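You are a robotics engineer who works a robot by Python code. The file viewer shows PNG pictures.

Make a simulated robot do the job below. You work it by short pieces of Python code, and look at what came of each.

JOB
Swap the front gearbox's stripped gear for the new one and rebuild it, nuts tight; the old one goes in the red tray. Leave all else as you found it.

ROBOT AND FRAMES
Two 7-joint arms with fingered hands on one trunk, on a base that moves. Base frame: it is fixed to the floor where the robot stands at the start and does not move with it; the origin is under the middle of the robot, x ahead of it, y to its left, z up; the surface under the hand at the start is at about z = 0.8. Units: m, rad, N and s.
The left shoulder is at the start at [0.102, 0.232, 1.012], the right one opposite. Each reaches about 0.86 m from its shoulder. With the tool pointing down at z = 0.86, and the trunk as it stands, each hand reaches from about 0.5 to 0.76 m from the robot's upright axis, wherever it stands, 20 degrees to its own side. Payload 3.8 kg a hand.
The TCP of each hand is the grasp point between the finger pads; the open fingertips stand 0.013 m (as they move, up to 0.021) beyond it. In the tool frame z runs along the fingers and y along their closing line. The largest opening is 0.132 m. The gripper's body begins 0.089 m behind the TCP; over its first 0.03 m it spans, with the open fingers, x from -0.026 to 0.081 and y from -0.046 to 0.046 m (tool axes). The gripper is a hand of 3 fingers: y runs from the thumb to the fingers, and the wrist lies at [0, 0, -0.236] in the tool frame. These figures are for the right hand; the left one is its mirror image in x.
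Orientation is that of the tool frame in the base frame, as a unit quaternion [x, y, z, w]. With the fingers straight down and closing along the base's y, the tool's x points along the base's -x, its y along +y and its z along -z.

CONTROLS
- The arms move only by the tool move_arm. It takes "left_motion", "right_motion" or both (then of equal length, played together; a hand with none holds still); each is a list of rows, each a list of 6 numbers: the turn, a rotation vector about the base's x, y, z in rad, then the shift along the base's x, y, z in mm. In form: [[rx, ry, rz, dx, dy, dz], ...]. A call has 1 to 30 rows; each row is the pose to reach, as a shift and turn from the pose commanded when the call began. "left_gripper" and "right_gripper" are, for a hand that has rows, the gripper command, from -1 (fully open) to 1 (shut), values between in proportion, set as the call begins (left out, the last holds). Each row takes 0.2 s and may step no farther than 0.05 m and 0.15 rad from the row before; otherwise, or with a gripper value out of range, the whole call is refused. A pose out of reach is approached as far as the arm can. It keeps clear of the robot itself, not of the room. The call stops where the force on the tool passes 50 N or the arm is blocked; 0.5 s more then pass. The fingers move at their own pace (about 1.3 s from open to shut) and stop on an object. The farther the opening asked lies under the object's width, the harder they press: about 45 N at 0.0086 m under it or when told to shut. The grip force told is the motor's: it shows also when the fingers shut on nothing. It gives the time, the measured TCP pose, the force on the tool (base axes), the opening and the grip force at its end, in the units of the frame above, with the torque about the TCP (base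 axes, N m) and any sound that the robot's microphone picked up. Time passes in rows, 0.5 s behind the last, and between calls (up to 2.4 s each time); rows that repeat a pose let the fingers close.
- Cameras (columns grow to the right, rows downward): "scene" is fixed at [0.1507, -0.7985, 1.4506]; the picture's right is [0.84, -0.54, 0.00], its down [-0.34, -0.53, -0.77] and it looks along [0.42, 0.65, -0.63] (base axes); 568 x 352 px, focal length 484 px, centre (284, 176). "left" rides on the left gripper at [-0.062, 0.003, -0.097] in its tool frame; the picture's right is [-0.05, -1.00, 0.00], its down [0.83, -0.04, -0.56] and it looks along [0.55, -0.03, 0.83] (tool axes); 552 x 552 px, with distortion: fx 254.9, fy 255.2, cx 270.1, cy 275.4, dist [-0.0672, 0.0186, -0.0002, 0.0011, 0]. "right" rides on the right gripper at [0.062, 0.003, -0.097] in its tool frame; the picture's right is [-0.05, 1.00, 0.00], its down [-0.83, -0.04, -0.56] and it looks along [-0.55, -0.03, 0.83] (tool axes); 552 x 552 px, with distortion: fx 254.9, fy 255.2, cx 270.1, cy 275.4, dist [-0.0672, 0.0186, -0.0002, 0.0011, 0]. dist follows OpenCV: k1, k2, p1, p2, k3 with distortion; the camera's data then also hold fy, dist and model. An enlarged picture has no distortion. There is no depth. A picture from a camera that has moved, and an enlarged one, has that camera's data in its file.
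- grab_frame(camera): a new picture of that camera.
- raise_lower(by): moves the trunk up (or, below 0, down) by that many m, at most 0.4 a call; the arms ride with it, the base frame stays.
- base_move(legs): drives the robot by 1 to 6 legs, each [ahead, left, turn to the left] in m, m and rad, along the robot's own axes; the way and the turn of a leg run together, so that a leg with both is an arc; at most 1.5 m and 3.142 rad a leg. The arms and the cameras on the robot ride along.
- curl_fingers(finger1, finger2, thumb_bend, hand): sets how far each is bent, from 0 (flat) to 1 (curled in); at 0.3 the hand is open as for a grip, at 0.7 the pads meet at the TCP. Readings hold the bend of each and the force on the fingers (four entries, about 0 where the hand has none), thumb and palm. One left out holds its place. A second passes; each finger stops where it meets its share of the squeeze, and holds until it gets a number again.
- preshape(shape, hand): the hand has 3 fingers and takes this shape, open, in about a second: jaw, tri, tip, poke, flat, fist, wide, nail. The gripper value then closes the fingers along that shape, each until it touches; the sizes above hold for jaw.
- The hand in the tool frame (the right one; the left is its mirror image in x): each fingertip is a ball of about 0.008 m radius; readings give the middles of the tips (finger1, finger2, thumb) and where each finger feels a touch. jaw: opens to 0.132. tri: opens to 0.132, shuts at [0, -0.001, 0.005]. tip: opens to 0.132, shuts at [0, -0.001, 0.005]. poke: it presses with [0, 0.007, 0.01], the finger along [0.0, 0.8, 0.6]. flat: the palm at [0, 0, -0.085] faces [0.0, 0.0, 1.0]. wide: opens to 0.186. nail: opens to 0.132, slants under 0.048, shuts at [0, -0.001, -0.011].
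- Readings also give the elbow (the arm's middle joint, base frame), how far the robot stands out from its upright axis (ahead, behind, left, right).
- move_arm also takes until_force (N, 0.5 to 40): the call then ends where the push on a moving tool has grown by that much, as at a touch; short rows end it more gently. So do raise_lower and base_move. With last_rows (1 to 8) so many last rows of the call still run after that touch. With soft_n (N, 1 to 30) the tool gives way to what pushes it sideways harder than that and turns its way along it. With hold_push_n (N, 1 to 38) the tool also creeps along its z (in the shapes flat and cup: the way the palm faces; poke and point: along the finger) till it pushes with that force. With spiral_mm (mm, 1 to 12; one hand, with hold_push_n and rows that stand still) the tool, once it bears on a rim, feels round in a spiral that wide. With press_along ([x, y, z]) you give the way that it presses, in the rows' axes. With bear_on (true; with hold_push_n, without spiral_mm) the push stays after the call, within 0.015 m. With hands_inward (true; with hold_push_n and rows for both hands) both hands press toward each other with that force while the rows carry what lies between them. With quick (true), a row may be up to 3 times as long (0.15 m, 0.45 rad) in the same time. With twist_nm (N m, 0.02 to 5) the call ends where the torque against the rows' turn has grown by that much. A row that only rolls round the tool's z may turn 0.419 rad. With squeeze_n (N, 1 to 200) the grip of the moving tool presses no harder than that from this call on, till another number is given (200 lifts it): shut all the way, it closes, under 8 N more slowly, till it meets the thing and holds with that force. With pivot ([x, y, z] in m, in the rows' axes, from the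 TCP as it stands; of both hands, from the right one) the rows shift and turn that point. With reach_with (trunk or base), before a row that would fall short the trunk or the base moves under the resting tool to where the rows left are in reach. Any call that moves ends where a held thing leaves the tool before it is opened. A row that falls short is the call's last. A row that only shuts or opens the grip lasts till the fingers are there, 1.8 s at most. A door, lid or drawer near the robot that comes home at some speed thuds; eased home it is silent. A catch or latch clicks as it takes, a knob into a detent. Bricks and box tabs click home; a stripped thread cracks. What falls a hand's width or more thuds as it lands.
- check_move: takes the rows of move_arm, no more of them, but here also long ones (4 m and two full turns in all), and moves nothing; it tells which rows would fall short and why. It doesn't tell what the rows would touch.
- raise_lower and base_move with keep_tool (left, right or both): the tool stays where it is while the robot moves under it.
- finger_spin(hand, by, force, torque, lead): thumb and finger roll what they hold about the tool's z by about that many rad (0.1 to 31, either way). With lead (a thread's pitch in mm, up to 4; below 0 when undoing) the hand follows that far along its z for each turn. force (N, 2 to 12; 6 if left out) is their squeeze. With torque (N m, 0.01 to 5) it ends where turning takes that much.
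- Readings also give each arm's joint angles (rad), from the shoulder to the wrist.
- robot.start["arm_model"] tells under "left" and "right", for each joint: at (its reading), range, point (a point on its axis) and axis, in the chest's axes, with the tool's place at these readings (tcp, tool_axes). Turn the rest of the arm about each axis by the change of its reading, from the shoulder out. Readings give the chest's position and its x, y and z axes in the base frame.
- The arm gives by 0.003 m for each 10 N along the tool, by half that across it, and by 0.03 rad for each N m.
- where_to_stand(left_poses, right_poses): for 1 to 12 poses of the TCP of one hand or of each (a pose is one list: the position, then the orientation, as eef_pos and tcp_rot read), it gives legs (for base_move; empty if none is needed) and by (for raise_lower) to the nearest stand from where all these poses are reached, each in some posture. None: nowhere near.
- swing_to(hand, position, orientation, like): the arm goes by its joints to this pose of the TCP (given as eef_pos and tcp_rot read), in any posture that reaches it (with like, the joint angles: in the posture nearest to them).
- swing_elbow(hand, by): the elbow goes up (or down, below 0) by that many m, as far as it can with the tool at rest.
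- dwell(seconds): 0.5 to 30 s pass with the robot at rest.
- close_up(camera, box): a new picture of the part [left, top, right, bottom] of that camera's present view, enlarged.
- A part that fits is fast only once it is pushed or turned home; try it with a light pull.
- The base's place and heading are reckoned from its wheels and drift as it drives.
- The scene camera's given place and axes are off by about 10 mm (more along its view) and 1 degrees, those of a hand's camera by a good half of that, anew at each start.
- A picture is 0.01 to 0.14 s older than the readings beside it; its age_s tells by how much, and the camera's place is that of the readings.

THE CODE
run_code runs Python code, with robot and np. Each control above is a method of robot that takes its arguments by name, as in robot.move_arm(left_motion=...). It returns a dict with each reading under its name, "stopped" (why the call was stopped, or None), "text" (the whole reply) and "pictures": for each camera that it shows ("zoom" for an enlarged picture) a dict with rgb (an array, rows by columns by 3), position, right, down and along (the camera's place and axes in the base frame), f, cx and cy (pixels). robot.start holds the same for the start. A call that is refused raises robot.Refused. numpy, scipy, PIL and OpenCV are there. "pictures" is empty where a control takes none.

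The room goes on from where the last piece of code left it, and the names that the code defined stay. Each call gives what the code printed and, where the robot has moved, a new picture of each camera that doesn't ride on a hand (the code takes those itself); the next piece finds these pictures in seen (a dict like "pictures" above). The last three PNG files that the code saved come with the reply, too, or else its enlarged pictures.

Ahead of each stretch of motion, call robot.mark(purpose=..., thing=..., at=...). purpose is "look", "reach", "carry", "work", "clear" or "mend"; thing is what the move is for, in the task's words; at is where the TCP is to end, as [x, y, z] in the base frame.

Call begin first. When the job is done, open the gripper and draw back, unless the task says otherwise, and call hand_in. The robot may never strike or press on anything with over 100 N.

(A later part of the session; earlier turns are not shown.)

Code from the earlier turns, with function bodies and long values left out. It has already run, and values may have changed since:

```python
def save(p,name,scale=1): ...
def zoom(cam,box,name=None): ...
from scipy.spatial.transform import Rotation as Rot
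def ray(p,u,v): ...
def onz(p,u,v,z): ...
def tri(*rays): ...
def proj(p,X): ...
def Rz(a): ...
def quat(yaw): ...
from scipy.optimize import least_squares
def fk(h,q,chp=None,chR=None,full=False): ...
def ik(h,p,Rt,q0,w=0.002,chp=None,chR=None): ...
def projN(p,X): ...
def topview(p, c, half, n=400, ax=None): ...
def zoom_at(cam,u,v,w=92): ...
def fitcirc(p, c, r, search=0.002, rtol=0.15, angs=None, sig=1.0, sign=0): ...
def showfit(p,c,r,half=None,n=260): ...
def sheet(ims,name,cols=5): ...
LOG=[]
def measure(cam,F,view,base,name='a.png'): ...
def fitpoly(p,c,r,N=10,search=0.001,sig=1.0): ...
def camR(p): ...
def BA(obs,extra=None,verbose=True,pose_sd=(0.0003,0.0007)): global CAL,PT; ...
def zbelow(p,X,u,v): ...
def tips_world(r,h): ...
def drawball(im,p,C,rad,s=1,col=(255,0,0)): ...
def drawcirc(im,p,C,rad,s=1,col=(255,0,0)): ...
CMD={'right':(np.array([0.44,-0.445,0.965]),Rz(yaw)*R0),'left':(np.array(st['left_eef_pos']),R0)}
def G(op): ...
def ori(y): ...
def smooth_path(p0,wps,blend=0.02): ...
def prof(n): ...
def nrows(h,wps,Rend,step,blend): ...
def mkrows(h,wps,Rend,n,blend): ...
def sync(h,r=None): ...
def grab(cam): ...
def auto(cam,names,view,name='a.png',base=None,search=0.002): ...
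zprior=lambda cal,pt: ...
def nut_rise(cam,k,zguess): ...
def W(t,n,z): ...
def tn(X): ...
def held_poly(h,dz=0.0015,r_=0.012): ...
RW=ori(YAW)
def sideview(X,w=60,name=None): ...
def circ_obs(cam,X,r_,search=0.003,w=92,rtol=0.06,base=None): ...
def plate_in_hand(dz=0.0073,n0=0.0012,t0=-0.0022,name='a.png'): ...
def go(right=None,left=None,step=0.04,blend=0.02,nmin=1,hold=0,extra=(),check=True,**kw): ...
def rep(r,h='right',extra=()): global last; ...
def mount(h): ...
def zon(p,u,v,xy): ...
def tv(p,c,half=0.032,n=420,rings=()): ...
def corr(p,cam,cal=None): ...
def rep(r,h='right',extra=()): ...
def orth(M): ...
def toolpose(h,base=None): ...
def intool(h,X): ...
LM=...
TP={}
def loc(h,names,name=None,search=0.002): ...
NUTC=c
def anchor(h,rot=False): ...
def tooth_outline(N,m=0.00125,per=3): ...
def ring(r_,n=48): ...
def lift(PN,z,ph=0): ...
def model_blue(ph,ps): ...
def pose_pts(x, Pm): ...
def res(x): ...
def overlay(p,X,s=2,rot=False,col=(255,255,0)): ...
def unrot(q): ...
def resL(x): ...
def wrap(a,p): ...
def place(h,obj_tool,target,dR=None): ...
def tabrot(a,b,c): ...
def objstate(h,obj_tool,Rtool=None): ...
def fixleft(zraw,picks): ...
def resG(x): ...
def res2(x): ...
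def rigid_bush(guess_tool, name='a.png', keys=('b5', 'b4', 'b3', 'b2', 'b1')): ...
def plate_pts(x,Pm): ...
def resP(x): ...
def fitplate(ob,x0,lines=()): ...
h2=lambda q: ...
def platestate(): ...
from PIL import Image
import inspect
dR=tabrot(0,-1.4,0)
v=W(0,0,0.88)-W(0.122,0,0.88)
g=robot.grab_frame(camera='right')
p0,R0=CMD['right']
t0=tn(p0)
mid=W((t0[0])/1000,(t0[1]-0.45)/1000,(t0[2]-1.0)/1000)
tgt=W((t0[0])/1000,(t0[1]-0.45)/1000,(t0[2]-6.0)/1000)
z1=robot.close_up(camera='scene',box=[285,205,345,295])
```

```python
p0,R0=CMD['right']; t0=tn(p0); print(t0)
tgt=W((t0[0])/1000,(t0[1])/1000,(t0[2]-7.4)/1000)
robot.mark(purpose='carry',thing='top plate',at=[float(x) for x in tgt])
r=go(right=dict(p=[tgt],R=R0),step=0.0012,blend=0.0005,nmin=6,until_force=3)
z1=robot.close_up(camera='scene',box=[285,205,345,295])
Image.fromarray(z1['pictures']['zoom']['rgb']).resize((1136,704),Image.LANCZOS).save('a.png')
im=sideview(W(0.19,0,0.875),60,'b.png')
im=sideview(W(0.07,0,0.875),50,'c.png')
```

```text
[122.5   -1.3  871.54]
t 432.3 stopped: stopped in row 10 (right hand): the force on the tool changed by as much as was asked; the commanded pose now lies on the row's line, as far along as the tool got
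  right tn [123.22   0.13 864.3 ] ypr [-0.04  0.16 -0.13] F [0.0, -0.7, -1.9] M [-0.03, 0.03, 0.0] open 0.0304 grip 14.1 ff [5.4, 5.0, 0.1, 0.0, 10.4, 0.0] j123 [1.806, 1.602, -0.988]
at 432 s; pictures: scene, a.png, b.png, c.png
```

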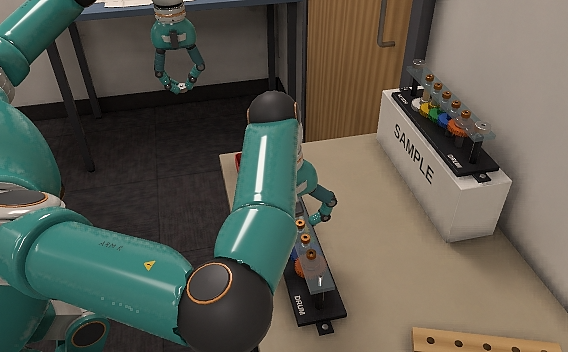

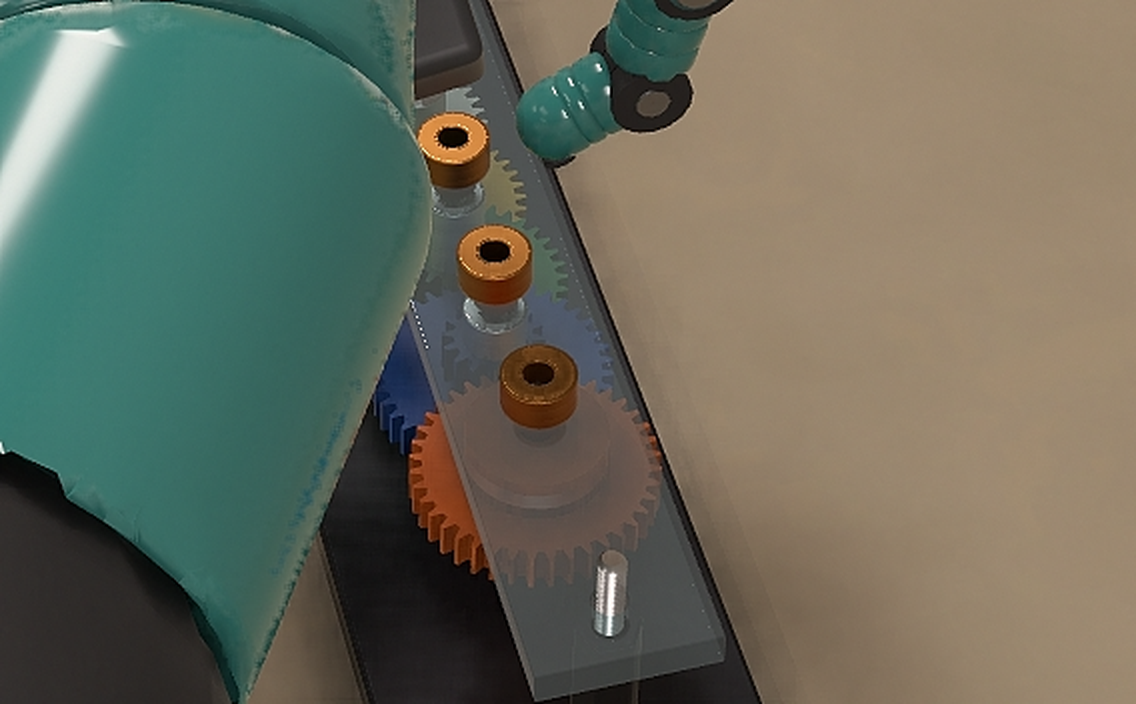

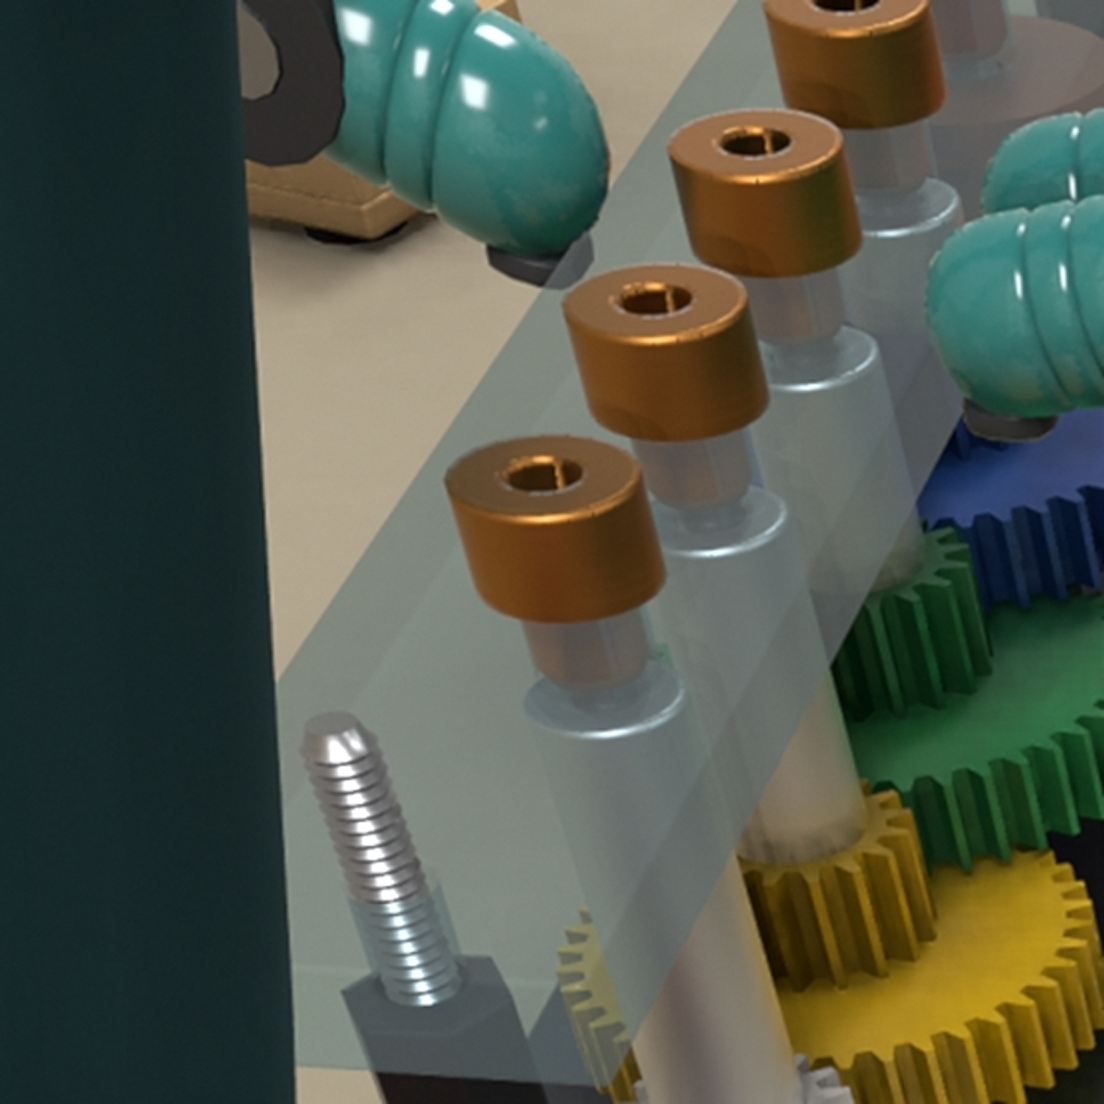

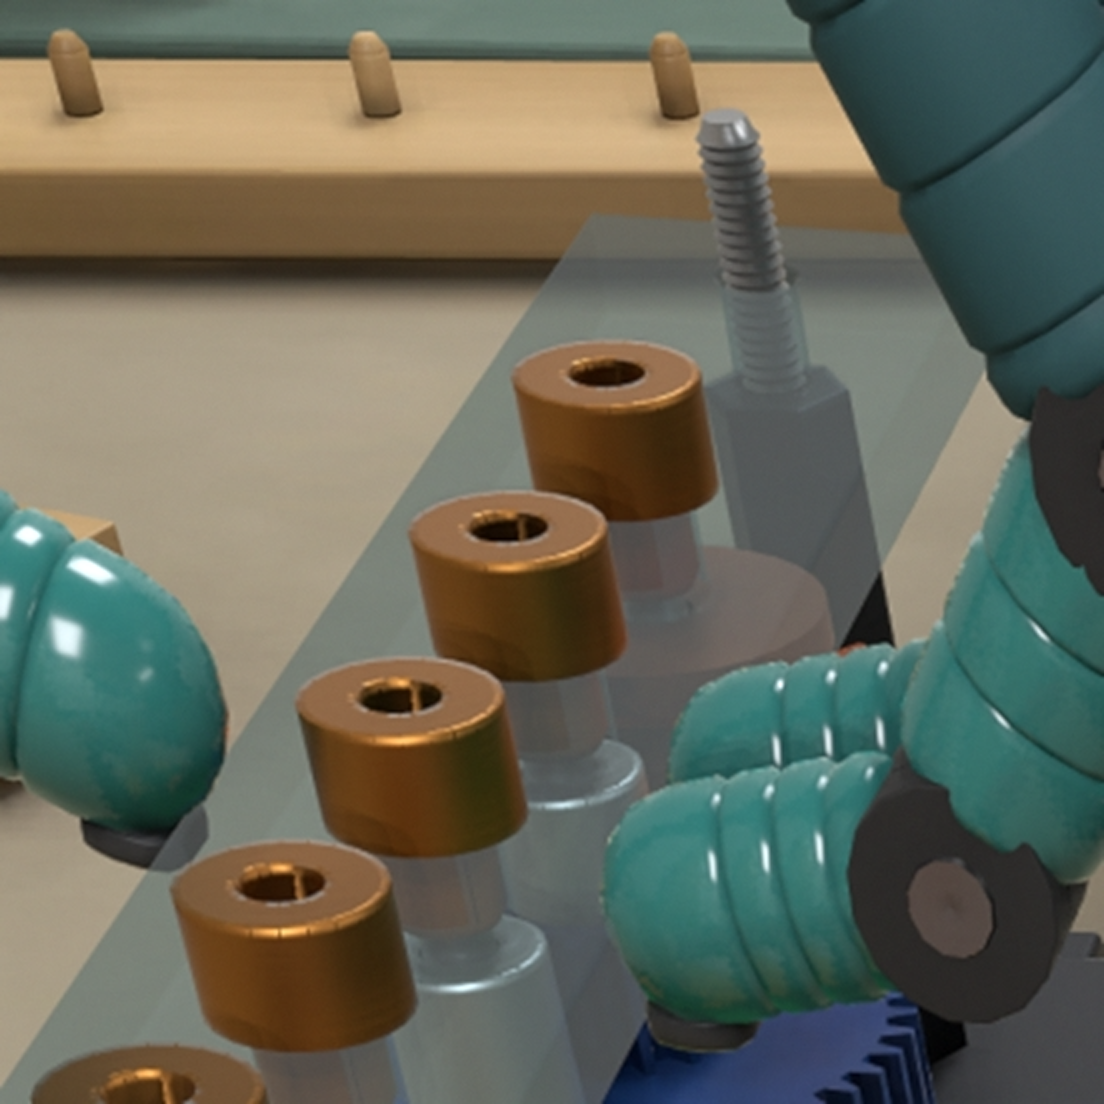

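```python
print(type(LOG),len(LOG))
print(type(LOG[0]), LOG[0].keys() if isinstance(LOG[0],dict) else LOG[0])
for i,l in enumerate(LOG):
    d=l if isinstance(l,dict) else l[-1]
    try:
        tx=d.get('text','')
    except Exception as e:
        continue
    if 'roll' in tx or 'stroke' in tx or 'turn' in tx.split('\n')[0]:
        print(i, [x for x in tx.split('\n') if ('roll' in x or 'stroke' in x or 'time' in x or 'stop' in x)])
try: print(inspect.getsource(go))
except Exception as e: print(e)
```

```text
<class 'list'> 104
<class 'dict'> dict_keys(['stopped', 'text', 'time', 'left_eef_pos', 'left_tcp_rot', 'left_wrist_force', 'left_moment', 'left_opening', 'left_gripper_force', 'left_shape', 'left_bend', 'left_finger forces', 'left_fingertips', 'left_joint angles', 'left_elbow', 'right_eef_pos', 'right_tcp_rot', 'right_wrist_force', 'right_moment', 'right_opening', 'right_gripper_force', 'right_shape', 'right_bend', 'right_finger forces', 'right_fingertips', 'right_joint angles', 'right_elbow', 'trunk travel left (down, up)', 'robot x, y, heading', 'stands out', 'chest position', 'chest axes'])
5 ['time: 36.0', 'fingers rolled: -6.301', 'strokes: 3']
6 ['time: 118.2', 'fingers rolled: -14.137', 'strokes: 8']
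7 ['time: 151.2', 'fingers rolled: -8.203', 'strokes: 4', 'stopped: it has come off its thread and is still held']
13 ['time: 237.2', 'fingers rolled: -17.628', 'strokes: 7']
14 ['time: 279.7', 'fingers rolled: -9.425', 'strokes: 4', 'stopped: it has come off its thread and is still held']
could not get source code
at 432 s; pictures: none, as the robot has not moved
```

```python
for i in [4,5,6,7,8,12,13,14,15]:
    d=LOG[i]; h='right' if i<9 else 'left'
    print(i,d['time'],h,'tn',tn(np.array(d[h+'_eef_pos'])),'rot',d[h+'_tcp_rot'],'F',d[h+'_wrist_force'],'M',d[h+'_moment'],'open',d[h+'_opening'],'grip',d[h+'_gripper_force'],d[h+'_shape'],'tips',d[h+'_fingertips'],'j',d[h+'_joint angles'],d['stopped'])
    print('   ',[x for x in d['text'].split('\n') if 'allow' in x])
print(CMD['left'][0],CMD['left'][1].as_quat(), NUTC, tn(np.array(NUTC)) if np.size(NUTC)==3 else None)
print(RW.as_quat())
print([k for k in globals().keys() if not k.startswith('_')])
```

```text
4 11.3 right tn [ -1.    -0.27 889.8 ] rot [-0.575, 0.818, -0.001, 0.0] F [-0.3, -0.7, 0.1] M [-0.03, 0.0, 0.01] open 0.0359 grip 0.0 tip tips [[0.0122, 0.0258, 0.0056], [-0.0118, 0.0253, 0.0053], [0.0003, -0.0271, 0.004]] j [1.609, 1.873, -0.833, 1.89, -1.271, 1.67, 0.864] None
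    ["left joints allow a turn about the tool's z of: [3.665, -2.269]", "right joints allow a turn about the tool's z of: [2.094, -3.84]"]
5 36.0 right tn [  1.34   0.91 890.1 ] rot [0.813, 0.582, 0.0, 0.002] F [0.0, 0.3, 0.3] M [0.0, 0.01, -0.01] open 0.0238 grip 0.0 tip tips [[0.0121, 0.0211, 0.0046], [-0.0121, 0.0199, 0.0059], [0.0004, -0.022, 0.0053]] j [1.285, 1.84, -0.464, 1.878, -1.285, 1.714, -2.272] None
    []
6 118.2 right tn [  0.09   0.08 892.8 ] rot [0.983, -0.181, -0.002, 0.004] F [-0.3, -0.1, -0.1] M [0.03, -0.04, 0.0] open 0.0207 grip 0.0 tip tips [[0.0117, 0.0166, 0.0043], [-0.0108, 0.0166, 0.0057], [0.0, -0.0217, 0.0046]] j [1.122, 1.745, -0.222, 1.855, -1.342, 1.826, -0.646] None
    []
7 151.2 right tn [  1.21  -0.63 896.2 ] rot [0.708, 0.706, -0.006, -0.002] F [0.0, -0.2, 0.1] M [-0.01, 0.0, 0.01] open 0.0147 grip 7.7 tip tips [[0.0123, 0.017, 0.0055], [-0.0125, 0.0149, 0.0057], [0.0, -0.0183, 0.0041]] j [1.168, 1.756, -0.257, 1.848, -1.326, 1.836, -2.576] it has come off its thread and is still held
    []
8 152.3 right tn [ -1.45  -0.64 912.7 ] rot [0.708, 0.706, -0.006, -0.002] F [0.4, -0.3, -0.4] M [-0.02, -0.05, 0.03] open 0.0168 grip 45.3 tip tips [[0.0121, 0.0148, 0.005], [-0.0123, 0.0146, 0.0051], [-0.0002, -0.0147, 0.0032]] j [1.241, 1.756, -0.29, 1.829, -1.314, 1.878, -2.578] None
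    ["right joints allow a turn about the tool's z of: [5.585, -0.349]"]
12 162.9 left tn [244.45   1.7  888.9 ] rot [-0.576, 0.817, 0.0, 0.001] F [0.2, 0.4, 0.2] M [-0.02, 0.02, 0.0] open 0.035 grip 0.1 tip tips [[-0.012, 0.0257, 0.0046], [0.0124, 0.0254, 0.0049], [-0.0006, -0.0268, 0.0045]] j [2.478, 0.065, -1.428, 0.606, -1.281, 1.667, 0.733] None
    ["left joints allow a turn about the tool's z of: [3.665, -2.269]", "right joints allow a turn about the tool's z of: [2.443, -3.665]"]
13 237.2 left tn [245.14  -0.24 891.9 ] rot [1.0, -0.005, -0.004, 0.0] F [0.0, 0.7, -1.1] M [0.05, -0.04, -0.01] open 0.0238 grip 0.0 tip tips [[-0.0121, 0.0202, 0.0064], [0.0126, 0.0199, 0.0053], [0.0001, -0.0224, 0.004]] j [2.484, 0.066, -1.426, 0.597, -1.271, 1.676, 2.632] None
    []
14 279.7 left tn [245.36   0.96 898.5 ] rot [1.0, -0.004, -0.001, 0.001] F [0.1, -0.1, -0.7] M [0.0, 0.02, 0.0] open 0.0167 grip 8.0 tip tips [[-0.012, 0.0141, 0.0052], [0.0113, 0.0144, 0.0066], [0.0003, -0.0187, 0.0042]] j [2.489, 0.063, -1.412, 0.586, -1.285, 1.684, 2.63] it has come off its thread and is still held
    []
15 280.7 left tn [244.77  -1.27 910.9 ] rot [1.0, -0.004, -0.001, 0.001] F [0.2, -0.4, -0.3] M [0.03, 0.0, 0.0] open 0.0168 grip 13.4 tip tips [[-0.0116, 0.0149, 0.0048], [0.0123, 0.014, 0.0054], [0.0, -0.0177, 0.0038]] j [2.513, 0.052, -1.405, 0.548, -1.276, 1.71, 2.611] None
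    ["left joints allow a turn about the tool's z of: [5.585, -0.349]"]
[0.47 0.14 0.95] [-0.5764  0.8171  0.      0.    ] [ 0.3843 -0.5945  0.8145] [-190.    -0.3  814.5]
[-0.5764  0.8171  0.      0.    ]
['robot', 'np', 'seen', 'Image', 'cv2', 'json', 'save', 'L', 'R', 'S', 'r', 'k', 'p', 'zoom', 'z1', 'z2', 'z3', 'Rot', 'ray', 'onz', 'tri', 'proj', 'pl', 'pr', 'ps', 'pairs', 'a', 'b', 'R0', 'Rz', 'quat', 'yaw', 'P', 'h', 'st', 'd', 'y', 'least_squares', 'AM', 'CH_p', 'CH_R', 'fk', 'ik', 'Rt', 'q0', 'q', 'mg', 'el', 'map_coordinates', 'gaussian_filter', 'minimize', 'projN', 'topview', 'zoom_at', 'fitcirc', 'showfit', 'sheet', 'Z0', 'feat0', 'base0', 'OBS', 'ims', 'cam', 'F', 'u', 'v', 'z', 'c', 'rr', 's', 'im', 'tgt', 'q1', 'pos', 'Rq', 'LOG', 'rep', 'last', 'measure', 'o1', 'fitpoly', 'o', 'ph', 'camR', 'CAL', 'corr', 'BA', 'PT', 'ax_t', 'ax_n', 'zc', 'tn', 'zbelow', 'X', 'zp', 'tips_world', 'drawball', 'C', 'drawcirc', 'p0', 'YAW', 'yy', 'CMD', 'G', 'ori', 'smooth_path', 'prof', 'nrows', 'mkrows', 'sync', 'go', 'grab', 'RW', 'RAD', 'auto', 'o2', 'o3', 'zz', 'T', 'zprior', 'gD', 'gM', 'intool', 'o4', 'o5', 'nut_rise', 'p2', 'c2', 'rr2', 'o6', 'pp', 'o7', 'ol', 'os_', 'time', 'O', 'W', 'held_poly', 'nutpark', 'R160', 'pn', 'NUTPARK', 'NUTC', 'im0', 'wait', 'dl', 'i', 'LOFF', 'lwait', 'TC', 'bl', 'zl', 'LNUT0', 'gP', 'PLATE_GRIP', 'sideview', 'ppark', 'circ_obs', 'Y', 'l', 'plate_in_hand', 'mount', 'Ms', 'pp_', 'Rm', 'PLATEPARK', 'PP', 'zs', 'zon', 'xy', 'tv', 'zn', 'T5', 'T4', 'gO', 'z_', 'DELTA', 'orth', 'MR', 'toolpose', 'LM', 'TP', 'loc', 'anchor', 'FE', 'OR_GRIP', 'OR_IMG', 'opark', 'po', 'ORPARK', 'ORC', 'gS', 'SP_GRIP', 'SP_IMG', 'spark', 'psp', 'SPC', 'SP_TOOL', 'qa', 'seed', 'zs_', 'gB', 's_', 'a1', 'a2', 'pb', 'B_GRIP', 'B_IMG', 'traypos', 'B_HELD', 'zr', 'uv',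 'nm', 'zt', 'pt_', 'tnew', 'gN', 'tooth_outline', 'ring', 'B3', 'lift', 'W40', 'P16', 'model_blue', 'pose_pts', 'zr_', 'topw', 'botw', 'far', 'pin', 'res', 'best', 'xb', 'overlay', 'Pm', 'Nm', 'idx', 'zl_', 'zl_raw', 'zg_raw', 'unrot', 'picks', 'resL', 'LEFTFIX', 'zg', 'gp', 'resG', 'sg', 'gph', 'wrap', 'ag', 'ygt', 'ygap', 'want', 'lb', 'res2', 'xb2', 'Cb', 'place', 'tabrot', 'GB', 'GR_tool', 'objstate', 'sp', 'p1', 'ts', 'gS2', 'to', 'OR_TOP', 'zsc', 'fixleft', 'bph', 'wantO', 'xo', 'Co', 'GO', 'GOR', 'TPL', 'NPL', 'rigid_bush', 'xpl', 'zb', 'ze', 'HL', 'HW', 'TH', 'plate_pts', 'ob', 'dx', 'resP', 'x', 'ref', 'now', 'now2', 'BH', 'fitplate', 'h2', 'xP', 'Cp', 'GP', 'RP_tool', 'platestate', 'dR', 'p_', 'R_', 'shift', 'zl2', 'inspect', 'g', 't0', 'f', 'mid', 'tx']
at 432 s; pictures: none, as the robot has not moved
```

```python
p0,R0=CMD['right']; t0=tn(p0)
robot.mark(purpose='clear',thing='top plate',at=[float(x) for x in p0+[0,0,0.05]])
r=go(right=dict(p=[p0],R=R0,op=0.047),nmin=2)
print(r['right_fingertips'], r['right_finger forces'])
z1=robot.close_up(camera='scene',box=[285,205,345,295])
Image.fromarray(z1['pictures']['zoom']['rgb']).resize((1136,704),Image.LANCZOS).save('a.png')
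im=sideview(W(0.15,0,0.875),70,'b.png')
```

```text
t 433.6 stopped: None
  right tn [123.22   0.13 864.3 ] ypr [-0.04  0.16 -0.13] F [-1.2, -0.1, -0.2] M [0.05, -0.02, 0.0] open 0.0485 grip 0.0 ff [0.1, 0.1, 0.0, 0.0, 0.0, 0.0] j123 [1.806, 1.602, -0.986]
[[0.0118, 0.0324, -0.011], [-0.012, 0.0325, -0.0107], [-0.0008, -0.0334, -0.0123]] [0.1, 0.1, 0.0, 0.0, 0.0, 0.0]
at 434 s; pictures: scene, a.png, b.png
```

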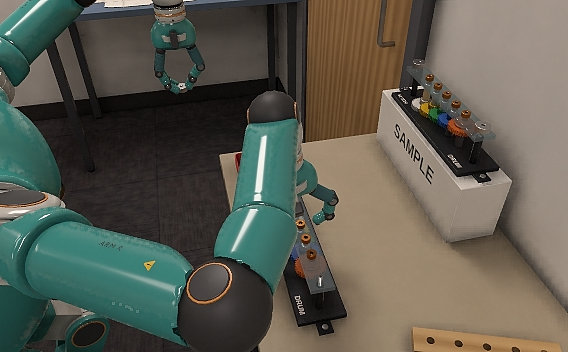

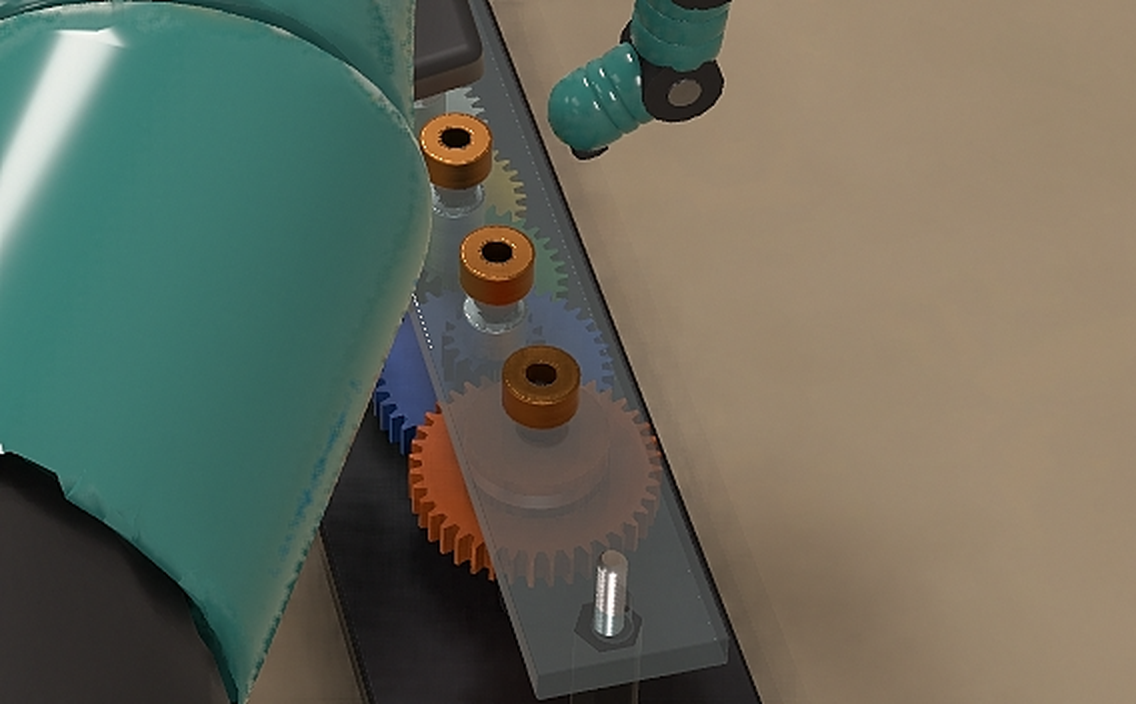

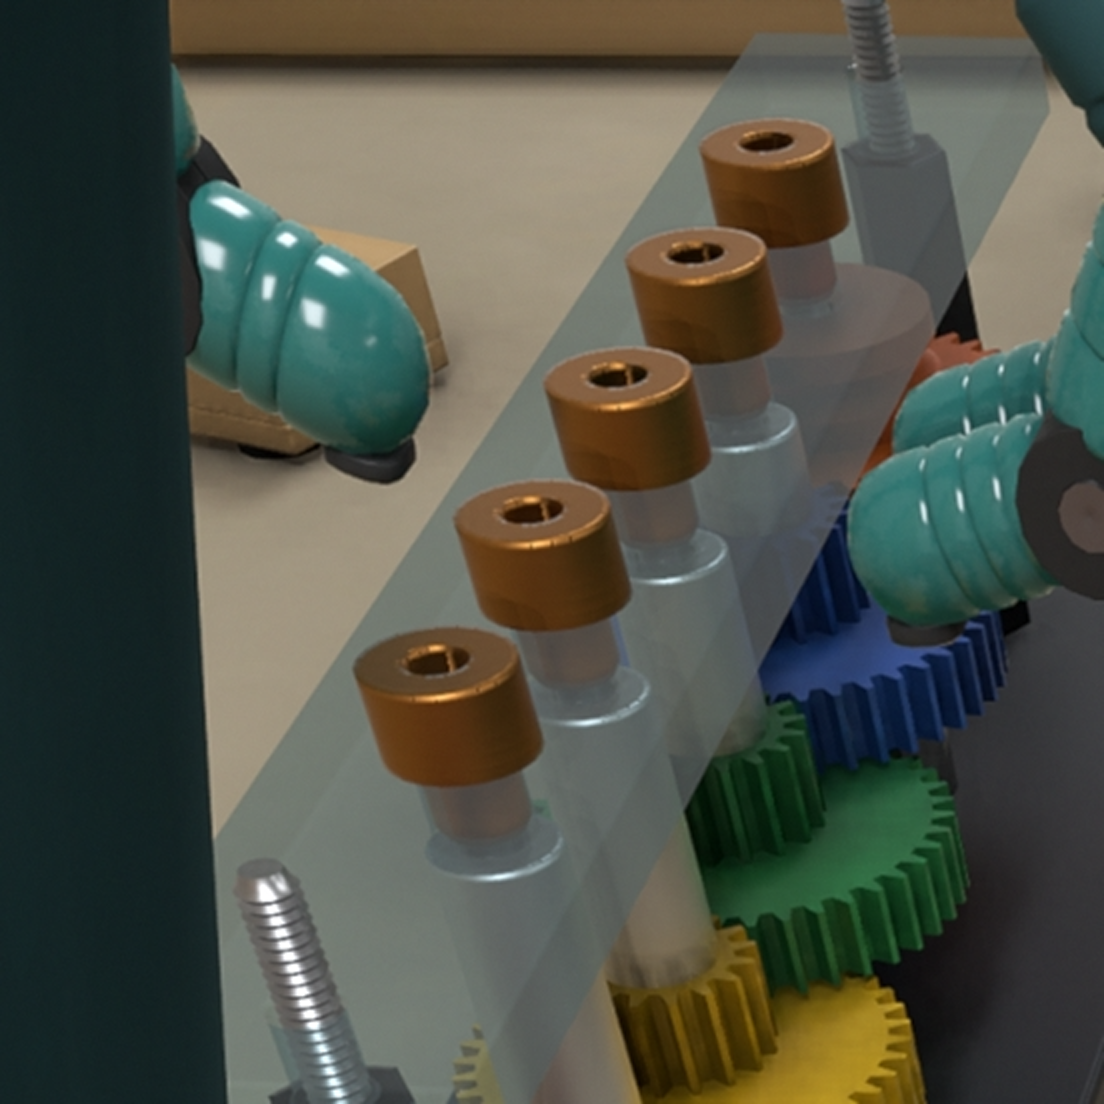

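```python
pS=corr(grab('scene'),'scene') if False else None
zs=robot.close_up(camera='scene',box=[160,70,195,100])['pictures']['zoom']
Image.fromarray(zs['rgb']).resize((1136,704),Image.LANCZOS).save('a.png')
zl=robot.close_up(camera='left',box=[222,218,314,310])['pictures']['zoom']
Image.fromarray(zl['rgb']).resize((1104,1104),Image.LANCZOS).save('b.png')
im=sideview(np.array(NUTC),30,'c.png')
print(LM.keys(), PT.keys())
```

```text
dict_keys(['studD', 'studM', 'scrD', 'scrM', 's5', 's4', 's3', 's2', 's1', 'h1', 'h2', 'h3', 'new']) dict_keys(['b1', 'b2', 'b3', 'b4', 'b5', 'h1', 'h2', 'h3', 'new', 'nutD', 'nutM', 'scrD', 'scrM'])
at 434 s; pictures: a.png, b.png, c.png
```

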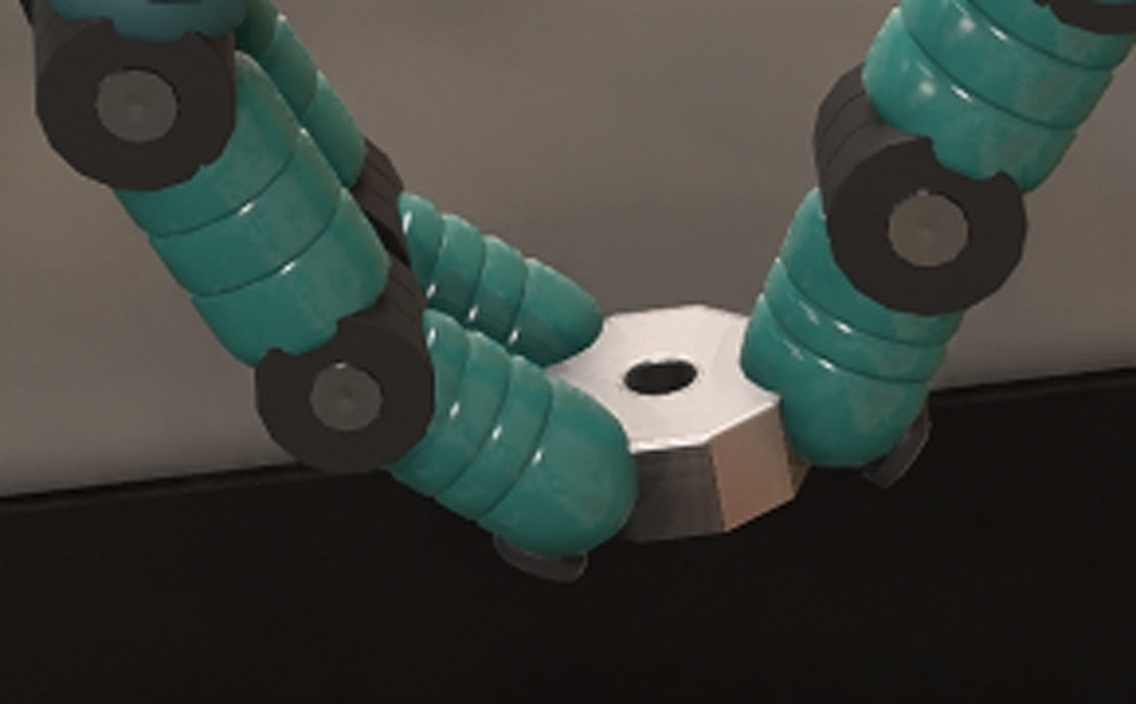

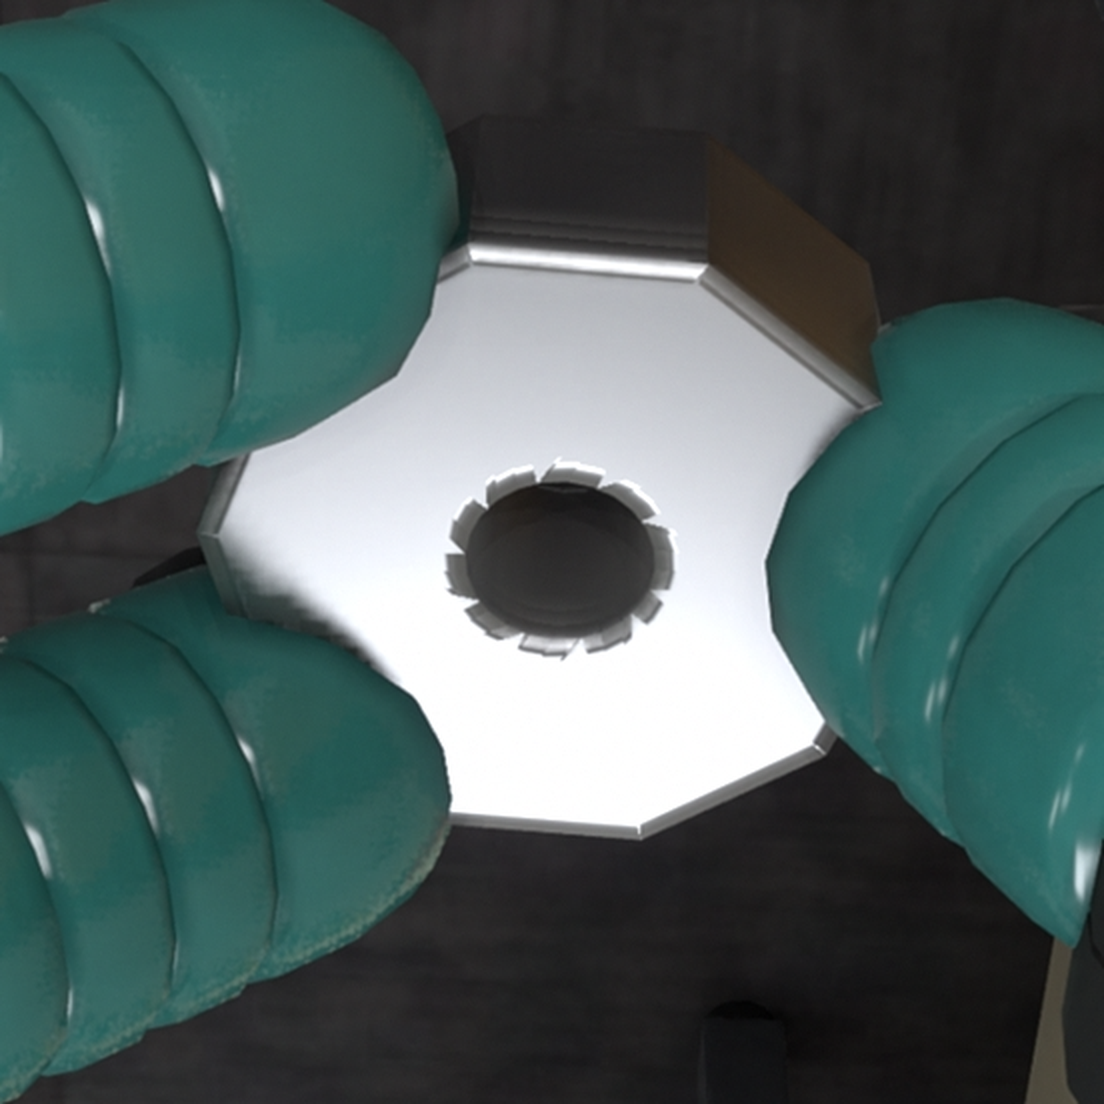

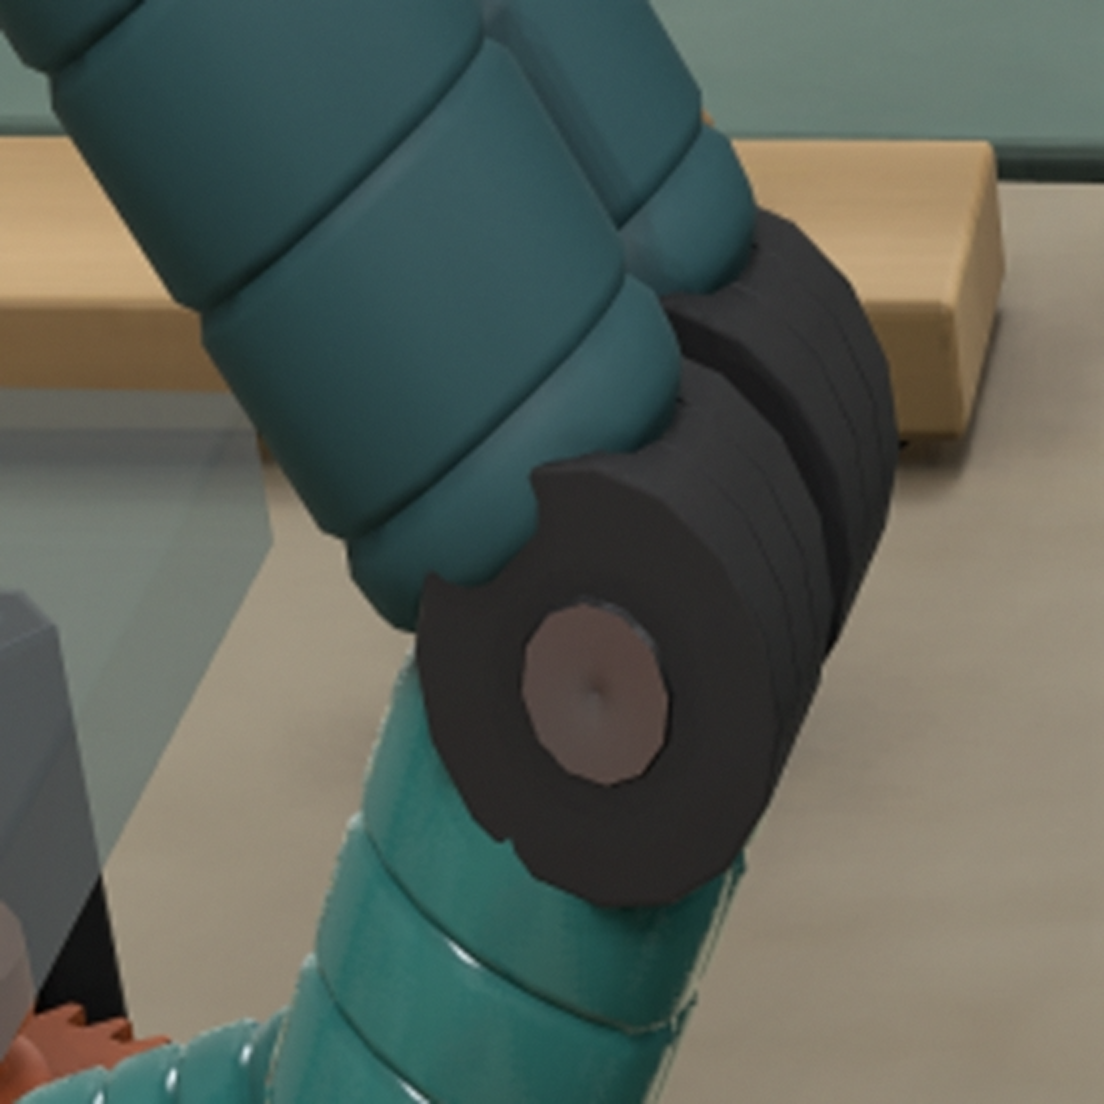

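```python
ZL=zl; ZS=zs
print({k:(v if k!='rgb' else v.shape) for k,v in zl.items()})
pl_=np.array(last['left_eef_pos']); Rl_=Rot.from_quat(last['left_tcp_rot'])
cL=corr(ZL,'left'); cS=corr(ZS,'scene')
def nutpts(x,ks,dz):
    c=pl_+Rl_.apply(x[:3]/1000); Rn=Rl_*Rot.from_rotvec(x[3:6])
    a=np.radians(90+36*np.array(ks,float))
    P=np.c_[x[6]*np.cos(a),x[6]*np.sin(a),np.full(len(a),dz)]/1000
    return c+Rn.apply(P), c
x0=np.array([0,0,2.5,0,0,0,13.1,10,0,0.])
Pt,c=nutpts(x0,range(10),0.3)
print(np.round(np.array([proj(cL,X) for X in Pt])*2))
print(np.round(np.array([proj(cS,X) for X in Pt])*2), np.array(proj(cS,c))*2)
```

```text
{'position': array([0.4882, 0.202 , 1.0472]), 'right': array([ 0.9581, -0.2863, -0.0042]), 'down': array([-0.2358, -0.7974,  0.5554]), 'along': array([-0.1624, -0.5312, -0.8315]), 'f': 1521.2, 'cx': 288.7, 'cy': 344.4, 'age_s': 0.043, 'rgb': (552, 552, 3)}
[[251. 534.]
 [320. 351.]
 [510. 236.]
 [744. 247.]
 [917. 378.]
 [962. 566.]
 [873. 734.]
 [693. 827.]
 [486. 818.]
 [319. 711.]]
[[526. 414.]
 [549. 372.]
 [616. 341.]
 [703. 331.]
 [776. 347.]
 [808. 382.]
 [787. 423.]
 [719. 455.]
 [631. 466.]
 [557. 450.]] [666.9959 394.8374]
at 434 s; pictures: none, as the robot has not moved
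```

```python
Ltop={0:(198,535),2:(468,247),3:(707,262),4:(880,403),6:(822,757),7:(640,838)}
Lbot={2:(482,116),3:(710,133),4:(868,260)}
Stop={2:(618,312),3:(700,305),6:(783,399),7:(710,444)}
Sbot={6:(795,497),7:(725,532)}
def resN(x):
    o=[]
    for dct,dz,cam,off in [(Ltop,0.35,cL,(0,0)),(Lbot,x[7],cL,(0,0)),(Stop,0.35,cS,x[8:10]),(Sbot,x[7],cS,x[8:10])]:
        P,c=nutpts(x,list(dct),dz)
        for X,uv in zip(P,dct.values()):
            o+=list((np.array(proj(cam,X))*2+0.5+np.array(off)-uv)/(3 if cam is cL else 2))
    P,c=nutpts(x,[0],0)
    o+=list((np.array(proj(cL,c))*2+0.5-(560,560))/3); o+=list((np.array(proj(cS,c))*2+0.5+x[8:10]-(660,377))/2)
    o+=[(x[6]-13.14)/0.1, x[8]/25, x[9]/25]
    return np.array(o)
sN=least_squares(resN,x0); print(np.round(sN.x,3),'tilt deg',np.degrees(sN.x[3:6])); print(np.round(sN.fun,1))
cov=np.linalg.inv(sN.jac.T@sN.jac); print(np.sqrt(np.diag(cov)))
```

```text
[-0.709  1.794  0.394  0.021 -0.045  0.031 13.122 10.301 16.968 -0.683] tilt deg [ 1.1937 -2.5923  1.7778]
[-0.5 -1.2 -0.  -0.8  0.3  0.9  0.6 -0.3  1.  -1.3 -0.  -0.4  0.5 -0.6 -1.4  0.1 -0.1  1.4 -1.8  1.   0.5 -0.5 -1.7  3.1  0.3 -2.1  0.6  0.3  1.3
  0.2 -0.2  2.1  0.7 -1.9 -0.2  0.7 -0. ]
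[0.3514 0.0425 0.5936 0.0058 0.0065 0.0032 0.0735 0.1469 1.7537 7.5895]
at 434 s; pictures: none, as the robot has not moved
```

```python
NL_TOP=sN.x[:3].copy(); NL_R=Rot.from_rotvec(sN.x[3:6]); NL_BOT=NL_TOP+NL_R.apply([0,0,14.3]); print(NL_BOT)
STM=np.array(LM['studM'][0]) if isinstance(LM['studM'],(tuple,list)) and np.size(LM['studM'][0])==3 else np.array(LM['studM'])
print(LM['studM'],LM['studD'])
STM=STM[:3]
lt=np.array([STM[0],STM[1],0.932])-RW.apply([NL_BOT[0]/1000,NL_BOT[1]/1000,0])
p0,R0=CMD['right']; t0=tn(p0)
R88=ori(70.4+18)
rt=W(-0.190,-0.0003,0.862)
robot.mark(purpose='carry',thing='MOTOR nut (left hand); right hand goes to the DRUM nut',at=[float(x) for x in lt])
r=go(right=dict(p=[W(t0[0]/1000,t0[1]/1000,0.920),W(-0.06,0,0.925),rt],R=R88),left=dict(p=[lt],R=RW),step=0.035,blend=0.02)
robot.mark(purpose='reach',thing='DRUM nut',at=[float(x) for x in W(-0.190,-0.0003,0.815)])
r=robot.preshape(shape='tip',hand='right'); last=r; LOG.append(r); rep(r,'right'); rep(r,'left')
save(grab('left'),'a.png',2); save(grab('right'),'b.png',2)
```

```text
[-1.3511  1.4859 14.6766]
(array([ 0.53  , -0.1856,  0.8865]), 0.002) (array([ 0.4482, -0.4156,  0.8865]), 0.0019)
t 437.0 stopped: None
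  right tn [-192.34   -1.12  862.  ] ypr [24.73 -0.07  0.14] F [-0.2, -0.2, 0.3] M [0.03, 0.02, 0.01] open 0.0485 grip 0.1 ff [0.1, 0.0, 0.0, 0.0, 0.0, 0.0] j123 [1.695, 2.292, -1.374]
  left tn [243.52   0.87 931.8 ] ypr [ 0.18 10.16  2.53] F [-0.8, 0.3, 0.0] M [-0.03, 0.02, 0.01] open 0.0134 grip 9.9 ff [4.6, 4.5, 0.1, 0.1, 8.0, 0.0] j123 [2.522, -0.012, -1.318]
t 437.9 stopped: None
  right tn [-192.11   -1.09  862.  ] ypr [24.73  0.04  0.1 ] F [-0.4, -0.3, 0.3] M [0.0, 0.01, -0.02] open 0.1299 grip 0.1 ff [0.1, 0.0, 0.0, 0.0, 0.0, 0.0] j123 [1.695, 2.292, -1.374]
t 437.9 stopped: None
  left tn [243.55   0.96 931.8 ] ypr [ 0.17 10.    2.5 ] F [-0.7, 0.2, -1.1] M [-0.01, 0.03, 0.0] open 0.0134 grip 9.1 ff [4.6, 4.5, 0.0, 0.0, 8.0, 0.0] j123 [2.522, -0.01, -1.318]
at 438 s; pictures: scene, a.png, b.png
```

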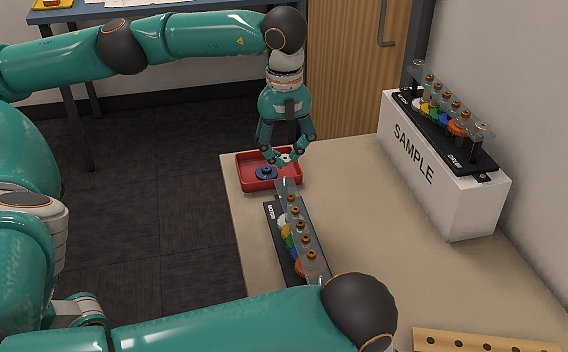

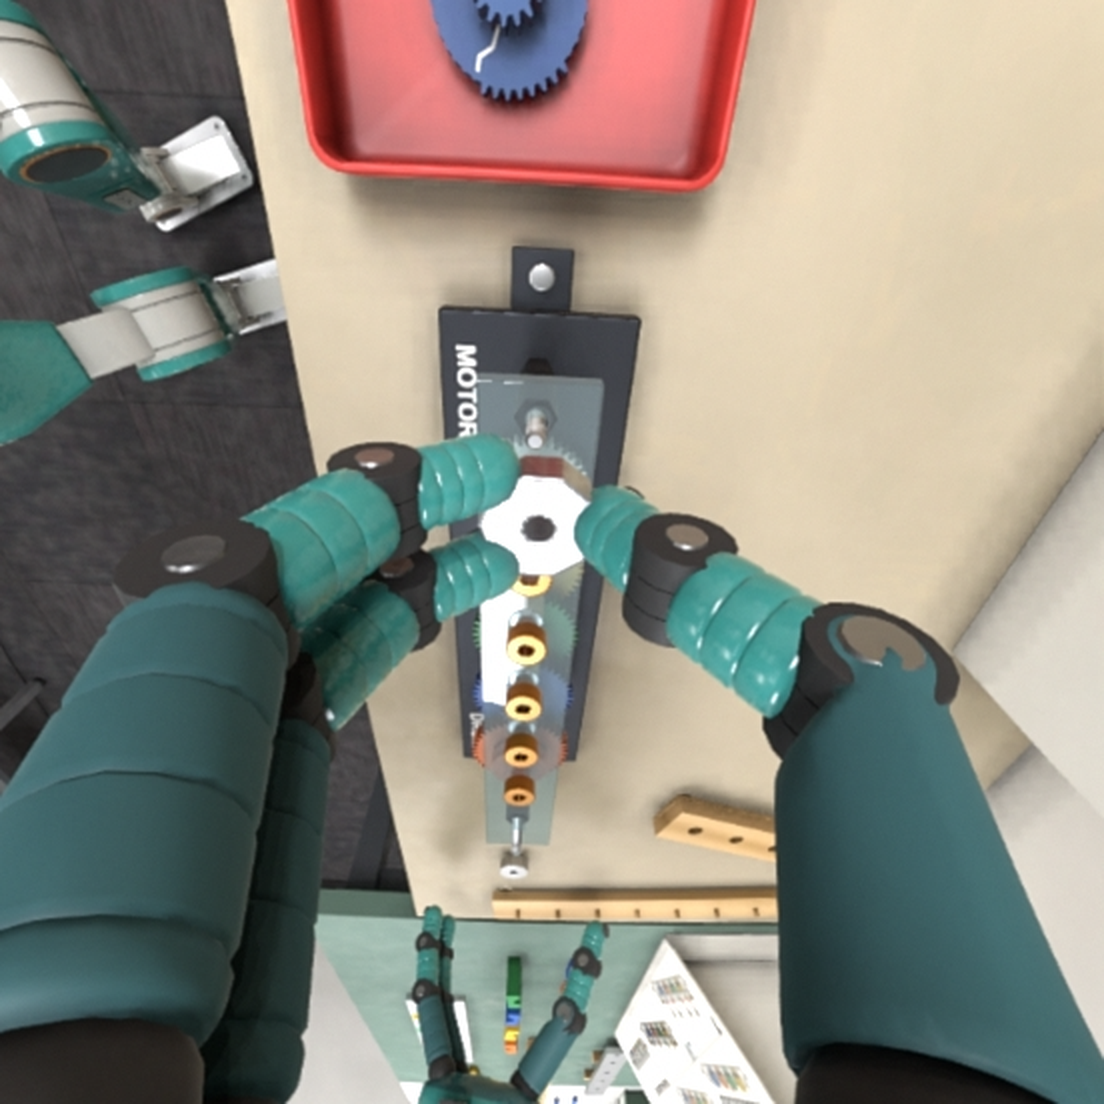

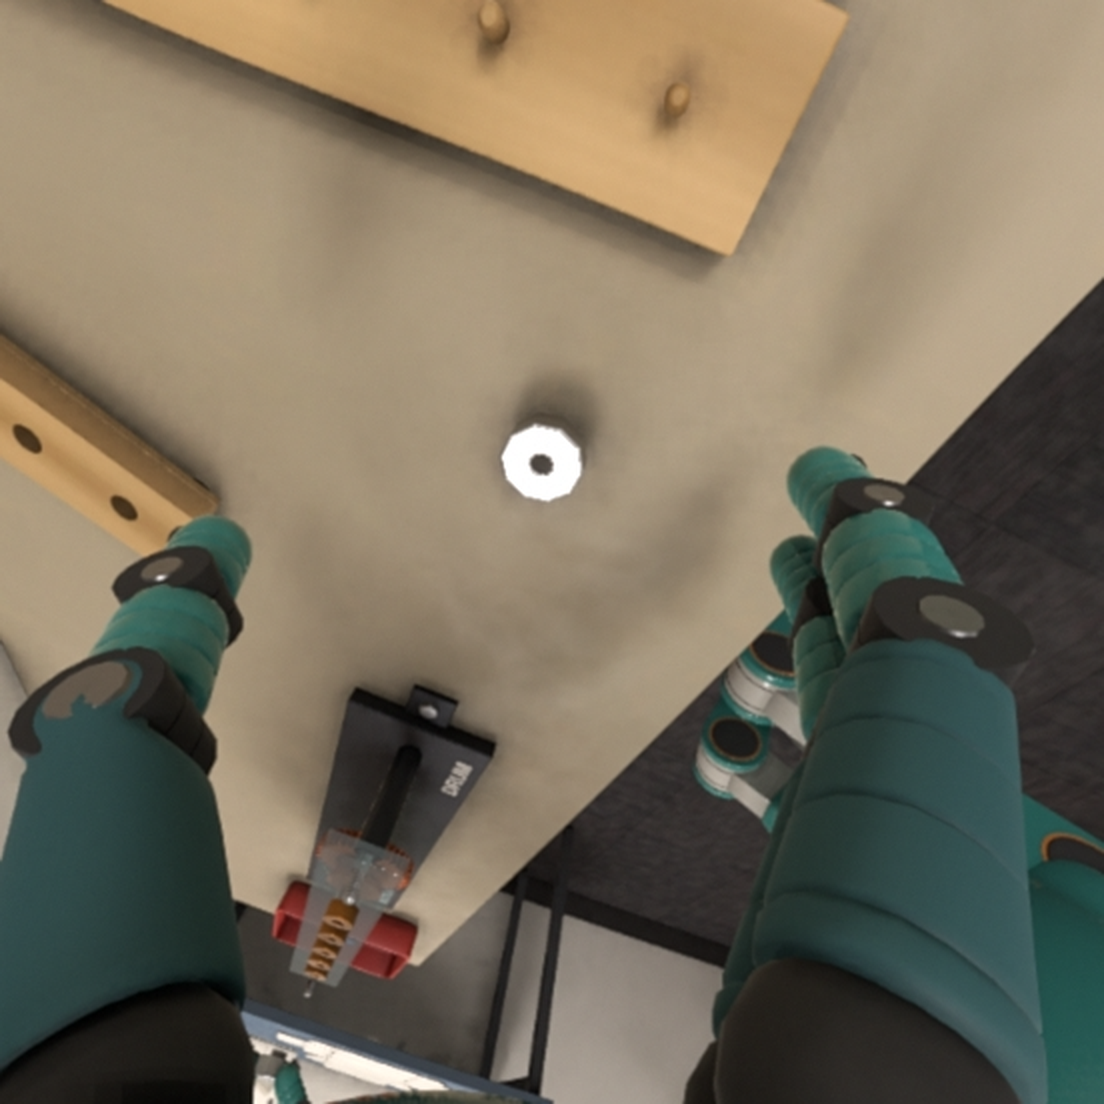

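```python
R0=Rot.from_quat([0,1,0,0]); print((ori(np.radians(70.42))*RW.inv()).magnitude())
rep(last,'right'); rep(last,'left')
oL=loc('left',['studM','studD','scrM'],name='a.png'); print(oL)
print(TP['left'][0], tn(TP['left'][0]), (TP['left'][1]*RW.inv()).as_rotvec()*57.3)
zl=robot.close_up(camera='left',box=[222,198,314,290])['pictures']['zoom']
Image.fromarray(zl['rgb']).resize((1104,1104),Image.LANCZOS).save('b.png')
zs=robot.close_up(camera='scene',box=[255,145,320,200])['pictures']['zoom']
Image.fromarray(zs['rgb']).resize((1136,704),Image.LANCZOS).save('c.png')
```

```text
0.0003490658503988985
t 437.9 stopped: None
  right tn [-192.11   -1.09  862.  ] ypr [ 95.22  -1.   -10.12] F [-0.4, -0.3, 0.3] M [0.0, 0.01, -0.02] open 0.1299 grip 0.1 ff [0.1, 0.0, 0.0, 0.0, 0.0, 0.0] j123 [1.695, 2.292, -1.374]
t 437.9 stopped: None
  left tn [243.55   0.96 931.8 ] ypr [70.37  0.09  0.07] F [-0.7, 0.2, -1.1] M [-0.01, 0.03, 0.0] open 0.0134 grip 9.1 ff [4.6, 4.5, 0.0, 0.0, 8.0, 0.0] j123 [2.522, -0.01, -1.318]
left loc: tool tn [244.26   1.81 931.68] ypr [70.48 -0.02  0.25] cmd [242.75   1.49 932.  ] delta [-0.2 -0.3 -0.5  1.3 -0.3 -2. ] res {'studM': 0.03, 'studD': 0.01, 'scrM': 0.05}
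(array([ 0.5317, -0.186 ,  0.9317]), Rotation.from_matrix(array([[-0.3342, -0.9425, -0.004 ],
                            [-0.9425,  0.3342,  0.0017],
                            [-0.0003,  0.0043, -1.    ]])))
[ 0.5317 -0.186   0.9317] [244.26   1.81 931.68] [0.0987 0.2292 0.0788]
at 438 s; pictures: a.png, b.png, c.png
```

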